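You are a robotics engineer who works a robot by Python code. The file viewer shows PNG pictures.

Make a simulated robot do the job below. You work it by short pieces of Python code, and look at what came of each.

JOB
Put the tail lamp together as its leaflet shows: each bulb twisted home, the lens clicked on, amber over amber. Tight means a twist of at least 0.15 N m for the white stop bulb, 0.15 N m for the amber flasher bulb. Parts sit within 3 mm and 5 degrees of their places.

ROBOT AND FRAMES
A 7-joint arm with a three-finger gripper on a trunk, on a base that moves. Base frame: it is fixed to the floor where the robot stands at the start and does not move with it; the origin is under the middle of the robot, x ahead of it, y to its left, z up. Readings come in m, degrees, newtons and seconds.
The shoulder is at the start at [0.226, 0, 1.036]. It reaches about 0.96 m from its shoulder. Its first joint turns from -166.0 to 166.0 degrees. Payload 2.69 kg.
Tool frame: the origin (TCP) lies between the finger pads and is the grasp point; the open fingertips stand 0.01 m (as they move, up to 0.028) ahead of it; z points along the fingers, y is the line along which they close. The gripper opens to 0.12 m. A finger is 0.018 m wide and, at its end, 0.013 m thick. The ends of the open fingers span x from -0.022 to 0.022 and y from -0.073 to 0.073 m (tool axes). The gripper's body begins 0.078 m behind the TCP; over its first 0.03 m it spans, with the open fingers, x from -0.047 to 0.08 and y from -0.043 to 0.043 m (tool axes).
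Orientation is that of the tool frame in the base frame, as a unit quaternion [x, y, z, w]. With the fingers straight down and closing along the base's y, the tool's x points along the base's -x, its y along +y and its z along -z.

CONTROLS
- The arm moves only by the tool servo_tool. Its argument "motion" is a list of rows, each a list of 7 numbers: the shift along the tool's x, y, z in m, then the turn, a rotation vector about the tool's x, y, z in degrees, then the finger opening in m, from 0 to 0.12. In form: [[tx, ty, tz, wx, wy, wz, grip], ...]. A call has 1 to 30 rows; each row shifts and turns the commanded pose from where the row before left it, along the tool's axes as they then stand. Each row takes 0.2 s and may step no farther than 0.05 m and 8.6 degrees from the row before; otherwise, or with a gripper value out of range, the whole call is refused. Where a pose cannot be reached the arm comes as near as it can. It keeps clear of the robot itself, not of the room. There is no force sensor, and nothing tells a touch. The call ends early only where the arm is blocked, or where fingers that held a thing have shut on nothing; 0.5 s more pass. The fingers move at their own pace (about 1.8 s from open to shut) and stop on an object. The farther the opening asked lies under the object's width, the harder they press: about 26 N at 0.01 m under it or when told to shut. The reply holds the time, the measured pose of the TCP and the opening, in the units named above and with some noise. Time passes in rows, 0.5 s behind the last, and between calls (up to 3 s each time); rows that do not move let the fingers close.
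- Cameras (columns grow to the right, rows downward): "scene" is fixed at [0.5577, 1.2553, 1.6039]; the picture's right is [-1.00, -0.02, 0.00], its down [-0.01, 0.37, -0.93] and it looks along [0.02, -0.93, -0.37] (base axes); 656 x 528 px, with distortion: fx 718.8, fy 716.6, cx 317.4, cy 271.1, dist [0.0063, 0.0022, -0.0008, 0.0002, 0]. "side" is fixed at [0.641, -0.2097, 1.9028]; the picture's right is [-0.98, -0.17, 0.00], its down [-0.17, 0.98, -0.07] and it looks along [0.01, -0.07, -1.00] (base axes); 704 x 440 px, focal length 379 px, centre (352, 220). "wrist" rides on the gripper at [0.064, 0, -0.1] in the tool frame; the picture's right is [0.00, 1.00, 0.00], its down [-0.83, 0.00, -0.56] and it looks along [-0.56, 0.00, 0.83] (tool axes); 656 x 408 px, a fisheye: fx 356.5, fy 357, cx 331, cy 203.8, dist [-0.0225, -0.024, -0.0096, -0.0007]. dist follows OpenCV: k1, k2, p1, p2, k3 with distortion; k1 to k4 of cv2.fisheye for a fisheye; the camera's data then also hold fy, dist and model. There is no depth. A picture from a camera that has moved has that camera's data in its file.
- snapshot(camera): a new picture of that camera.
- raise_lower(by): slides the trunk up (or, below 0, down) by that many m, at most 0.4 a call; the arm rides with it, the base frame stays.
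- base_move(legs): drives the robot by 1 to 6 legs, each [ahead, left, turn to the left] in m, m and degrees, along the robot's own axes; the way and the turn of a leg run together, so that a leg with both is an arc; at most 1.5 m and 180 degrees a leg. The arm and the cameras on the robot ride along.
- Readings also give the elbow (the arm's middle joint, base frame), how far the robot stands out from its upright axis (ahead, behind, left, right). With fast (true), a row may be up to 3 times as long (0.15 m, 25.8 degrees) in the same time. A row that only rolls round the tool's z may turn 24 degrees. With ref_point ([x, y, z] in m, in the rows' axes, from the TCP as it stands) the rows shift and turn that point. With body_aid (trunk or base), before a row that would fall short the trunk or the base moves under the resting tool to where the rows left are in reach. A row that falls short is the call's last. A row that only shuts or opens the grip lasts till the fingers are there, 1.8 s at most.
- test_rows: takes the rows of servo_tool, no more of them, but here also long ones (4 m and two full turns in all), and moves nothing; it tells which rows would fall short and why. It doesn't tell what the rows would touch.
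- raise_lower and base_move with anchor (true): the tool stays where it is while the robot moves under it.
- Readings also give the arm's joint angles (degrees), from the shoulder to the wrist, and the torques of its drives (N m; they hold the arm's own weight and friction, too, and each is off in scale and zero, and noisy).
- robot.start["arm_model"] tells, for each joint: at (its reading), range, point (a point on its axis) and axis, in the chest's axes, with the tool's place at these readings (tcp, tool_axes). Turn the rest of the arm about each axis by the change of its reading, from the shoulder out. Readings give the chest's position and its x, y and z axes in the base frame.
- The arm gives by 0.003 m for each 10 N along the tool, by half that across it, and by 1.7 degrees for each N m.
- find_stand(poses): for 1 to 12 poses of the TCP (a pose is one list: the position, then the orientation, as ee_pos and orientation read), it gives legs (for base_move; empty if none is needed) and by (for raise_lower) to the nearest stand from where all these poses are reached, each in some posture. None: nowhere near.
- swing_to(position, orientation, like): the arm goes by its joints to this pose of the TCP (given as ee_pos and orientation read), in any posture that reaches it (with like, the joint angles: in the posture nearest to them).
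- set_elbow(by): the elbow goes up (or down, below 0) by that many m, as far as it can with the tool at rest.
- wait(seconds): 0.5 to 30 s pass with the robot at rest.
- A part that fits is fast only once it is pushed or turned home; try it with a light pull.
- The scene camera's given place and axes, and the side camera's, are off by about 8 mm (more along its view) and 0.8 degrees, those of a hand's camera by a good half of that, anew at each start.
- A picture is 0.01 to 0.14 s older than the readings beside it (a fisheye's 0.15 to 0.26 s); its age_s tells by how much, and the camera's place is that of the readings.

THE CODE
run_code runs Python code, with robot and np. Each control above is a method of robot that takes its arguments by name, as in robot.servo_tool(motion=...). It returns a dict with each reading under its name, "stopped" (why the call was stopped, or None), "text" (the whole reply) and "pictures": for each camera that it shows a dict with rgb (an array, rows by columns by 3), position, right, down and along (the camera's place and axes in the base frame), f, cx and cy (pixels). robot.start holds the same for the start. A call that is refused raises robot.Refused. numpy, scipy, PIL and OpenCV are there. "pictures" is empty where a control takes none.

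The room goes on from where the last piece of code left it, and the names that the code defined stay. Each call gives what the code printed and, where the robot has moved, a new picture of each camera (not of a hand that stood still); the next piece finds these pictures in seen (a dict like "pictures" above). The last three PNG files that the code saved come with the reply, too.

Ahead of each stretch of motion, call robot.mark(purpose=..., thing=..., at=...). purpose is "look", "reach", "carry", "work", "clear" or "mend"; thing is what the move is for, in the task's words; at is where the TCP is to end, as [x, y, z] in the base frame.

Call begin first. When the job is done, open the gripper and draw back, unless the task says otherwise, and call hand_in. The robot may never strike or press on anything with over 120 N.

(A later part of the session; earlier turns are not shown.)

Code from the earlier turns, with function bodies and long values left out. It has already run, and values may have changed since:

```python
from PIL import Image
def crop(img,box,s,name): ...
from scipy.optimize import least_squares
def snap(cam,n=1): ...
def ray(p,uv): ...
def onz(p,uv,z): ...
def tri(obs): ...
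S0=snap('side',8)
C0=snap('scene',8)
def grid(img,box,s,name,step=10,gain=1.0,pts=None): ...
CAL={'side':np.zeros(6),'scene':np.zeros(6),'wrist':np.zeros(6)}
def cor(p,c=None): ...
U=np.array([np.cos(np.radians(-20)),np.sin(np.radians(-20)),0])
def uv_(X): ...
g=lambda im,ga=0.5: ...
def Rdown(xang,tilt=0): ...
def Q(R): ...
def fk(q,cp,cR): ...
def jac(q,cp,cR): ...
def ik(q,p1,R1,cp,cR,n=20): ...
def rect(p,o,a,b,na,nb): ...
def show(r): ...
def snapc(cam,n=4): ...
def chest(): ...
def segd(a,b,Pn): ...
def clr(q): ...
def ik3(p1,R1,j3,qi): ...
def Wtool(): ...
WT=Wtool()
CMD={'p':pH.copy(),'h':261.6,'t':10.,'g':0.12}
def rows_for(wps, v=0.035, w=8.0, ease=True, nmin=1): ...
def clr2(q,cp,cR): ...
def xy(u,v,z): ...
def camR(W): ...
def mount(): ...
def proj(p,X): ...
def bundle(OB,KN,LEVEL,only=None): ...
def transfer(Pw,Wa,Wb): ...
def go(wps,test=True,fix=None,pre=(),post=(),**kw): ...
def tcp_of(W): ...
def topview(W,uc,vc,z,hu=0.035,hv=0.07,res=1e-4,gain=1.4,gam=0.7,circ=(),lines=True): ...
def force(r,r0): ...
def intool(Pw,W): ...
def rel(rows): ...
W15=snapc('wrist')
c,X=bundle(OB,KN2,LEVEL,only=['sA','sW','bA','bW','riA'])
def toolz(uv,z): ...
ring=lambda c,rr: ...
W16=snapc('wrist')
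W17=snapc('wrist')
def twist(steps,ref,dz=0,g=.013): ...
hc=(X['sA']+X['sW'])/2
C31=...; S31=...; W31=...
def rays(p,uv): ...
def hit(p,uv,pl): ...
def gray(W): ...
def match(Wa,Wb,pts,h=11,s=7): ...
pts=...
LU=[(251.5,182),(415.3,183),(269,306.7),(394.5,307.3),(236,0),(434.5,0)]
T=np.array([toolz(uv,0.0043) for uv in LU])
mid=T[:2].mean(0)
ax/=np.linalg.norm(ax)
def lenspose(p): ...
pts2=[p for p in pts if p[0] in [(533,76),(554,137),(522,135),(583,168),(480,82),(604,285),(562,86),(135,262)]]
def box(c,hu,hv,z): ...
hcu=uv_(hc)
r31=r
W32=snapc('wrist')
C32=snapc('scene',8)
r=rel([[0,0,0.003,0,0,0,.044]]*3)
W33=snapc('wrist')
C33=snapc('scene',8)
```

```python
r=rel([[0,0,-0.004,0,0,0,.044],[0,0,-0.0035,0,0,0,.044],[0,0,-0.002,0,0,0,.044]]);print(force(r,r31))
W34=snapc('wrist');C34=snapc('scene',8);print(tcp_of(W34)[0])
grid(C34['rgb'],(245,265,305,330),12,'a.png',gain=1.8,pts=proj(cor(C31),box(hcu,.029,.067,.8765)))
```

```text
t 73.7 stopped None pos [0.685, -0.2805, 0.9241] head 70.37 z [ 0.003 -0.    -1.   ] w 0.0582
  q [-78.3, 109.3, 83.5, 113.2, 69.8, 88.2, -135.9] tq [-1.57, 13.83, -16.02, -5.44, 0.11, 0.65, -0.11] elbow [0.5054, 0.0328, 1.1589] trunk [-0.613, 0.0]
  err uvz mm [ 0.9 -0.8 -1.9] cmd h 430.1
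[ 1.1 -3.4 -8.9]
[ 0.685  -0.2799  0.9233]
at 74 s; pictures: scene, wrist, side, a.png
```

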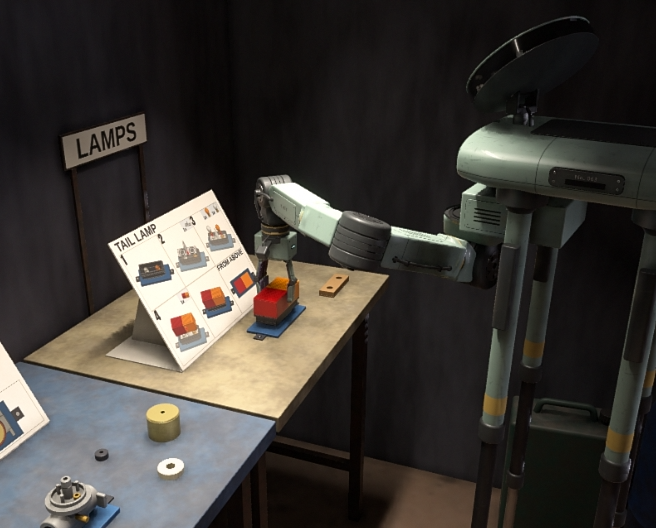

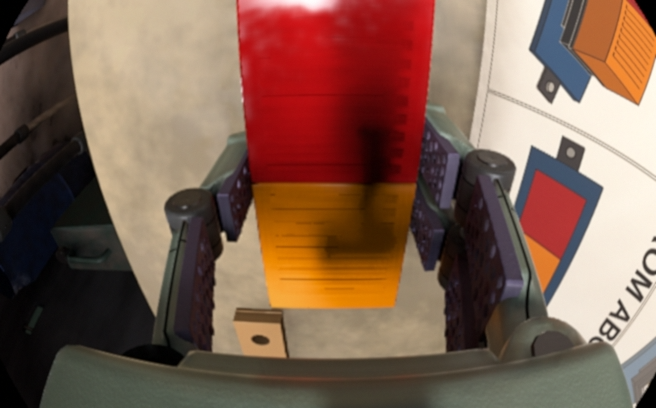

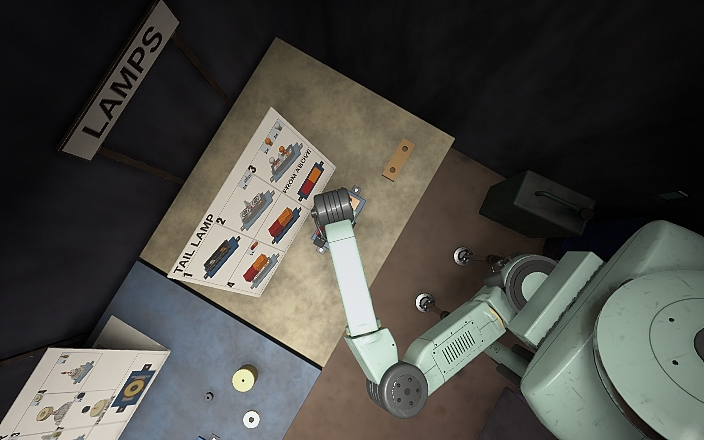

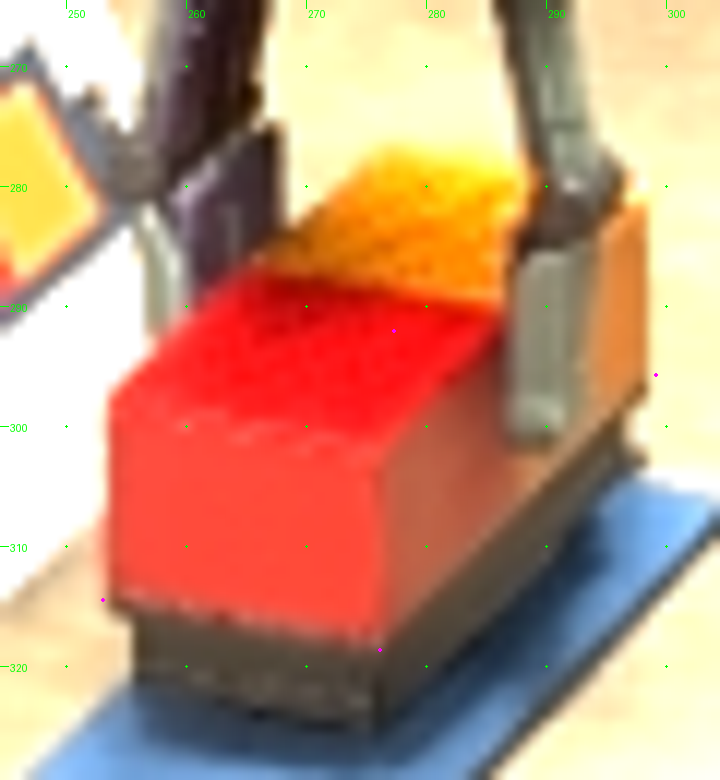

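```python
pe=xy(0.66,-0.03,1.06)
robot.mark(purpose='clear',thing='lens',at=[float(x) for x in pe])
CMD['g']=0.076
r=go([(CMD['p']+[0,0,.04],430.1,0,.085),(pe,430.1,0,.1)],pre=[[0,0,0,0,0,0,.076]],v=0.028)
C35=snapc('scene',8);S35=snapc('side',8)
Image.fromarray(np.concatenate([C0['rgb'][175:430,95:400],C35['rgb'][175:430,95:400]],1)).resize((1525,638),Image.BICUBIC).save('a.png')
Image.fromarray(np.concatenate([S0['rgb'][90:310,160:440],S35['rgb'][90:310,160:440]],1)).resize((1400,550),Image.BICUBIC).save('b.png')
```

```text
9 rows: every row is in reach
t 76.7 stopped None pos [0.6089, -0.2552, 1.0607] head 70.21 z [ 0.012  0.001 -1.   ] w 0.0983
  q [-86.1, 112.4, 60.6, 116.0, 56.8, 103.8, -140.1] tq [0.96, 10.72, -10.39, -6.59, -0.15, -0.01, -0.11] elbow [0.4592, 0.0588, 1.1869] trunk [-0.613, 0.0]
  err uvz mm [-0.5 -1.6  0.7] deg [ 0.05 -0.67  0.11]
at 77 s; pictures: scene, wrist, side, a.png, b.png
```

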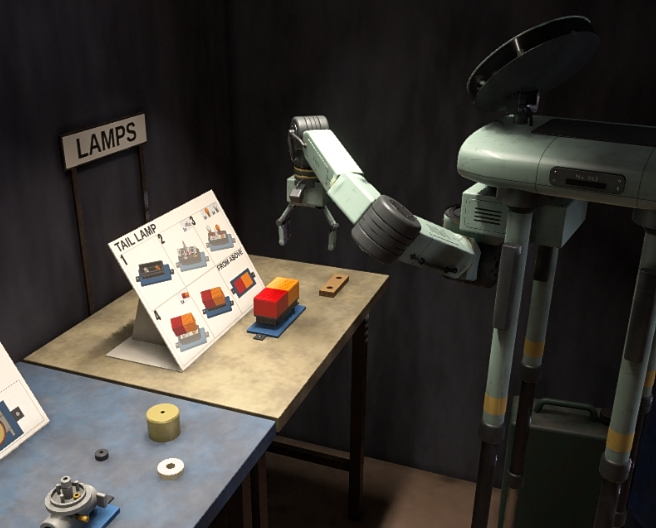

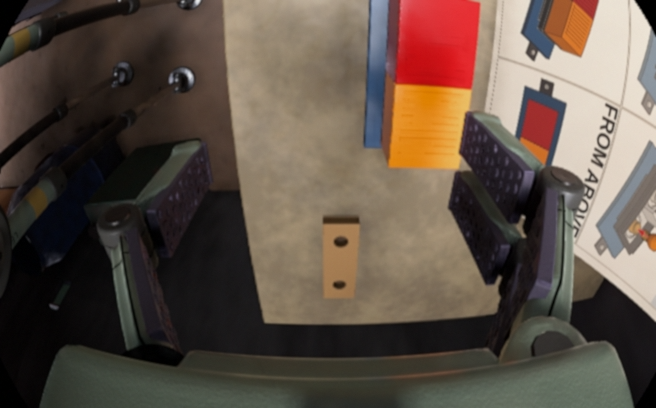

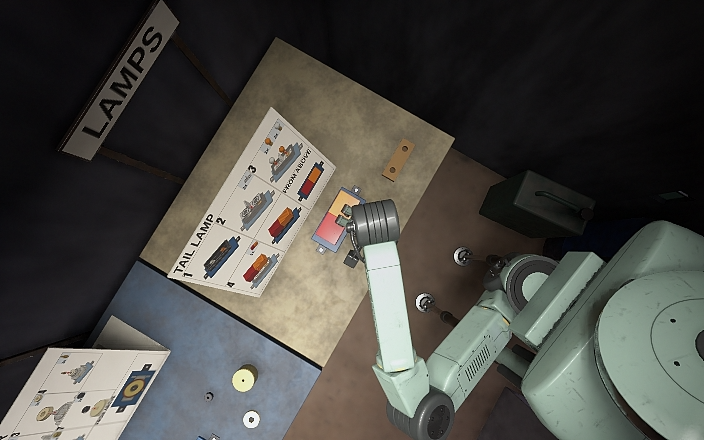

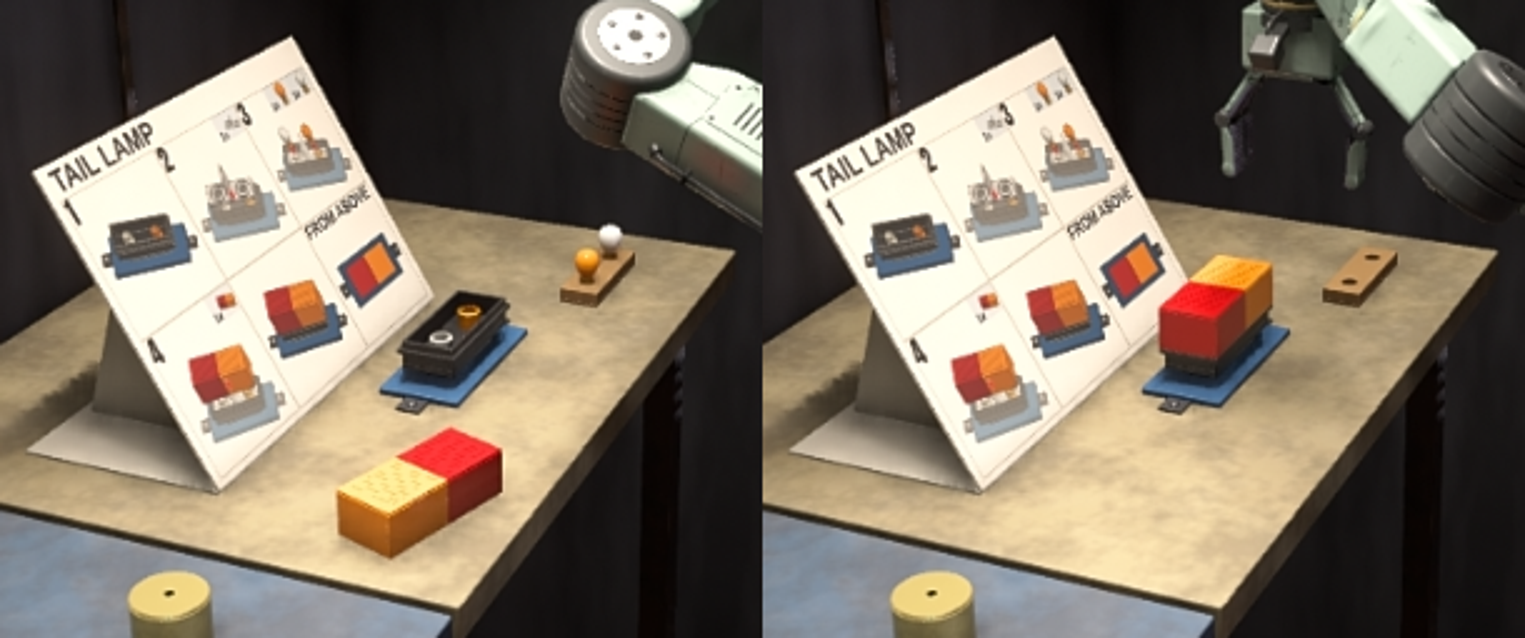

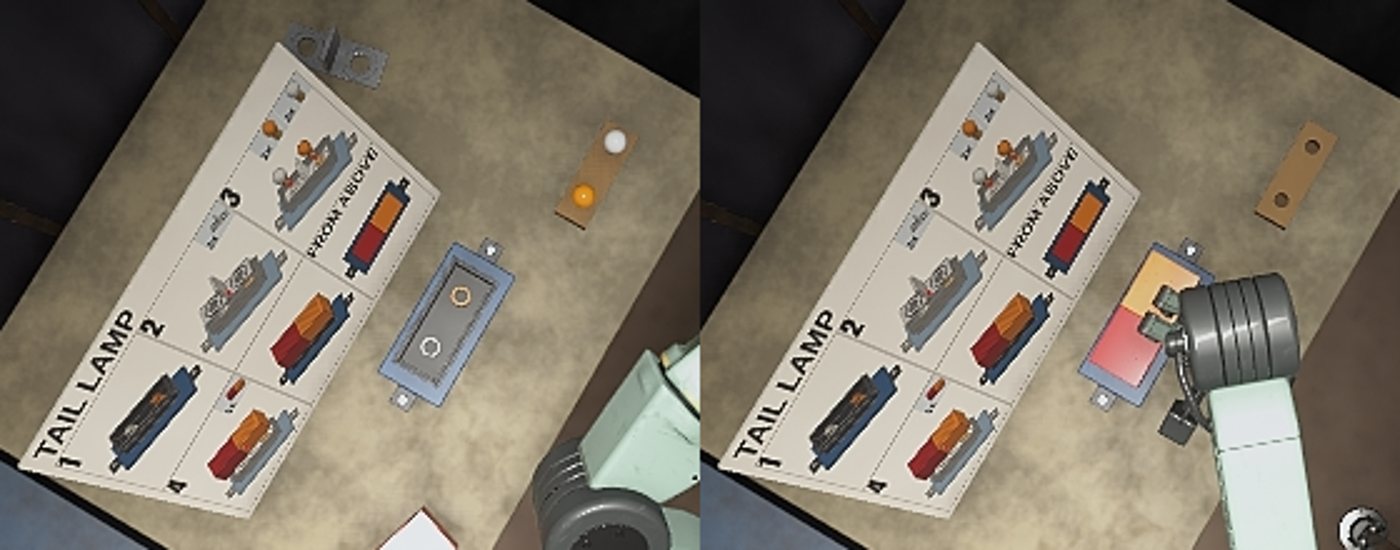

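Request:
hand_in()

```text
Handed in.
```

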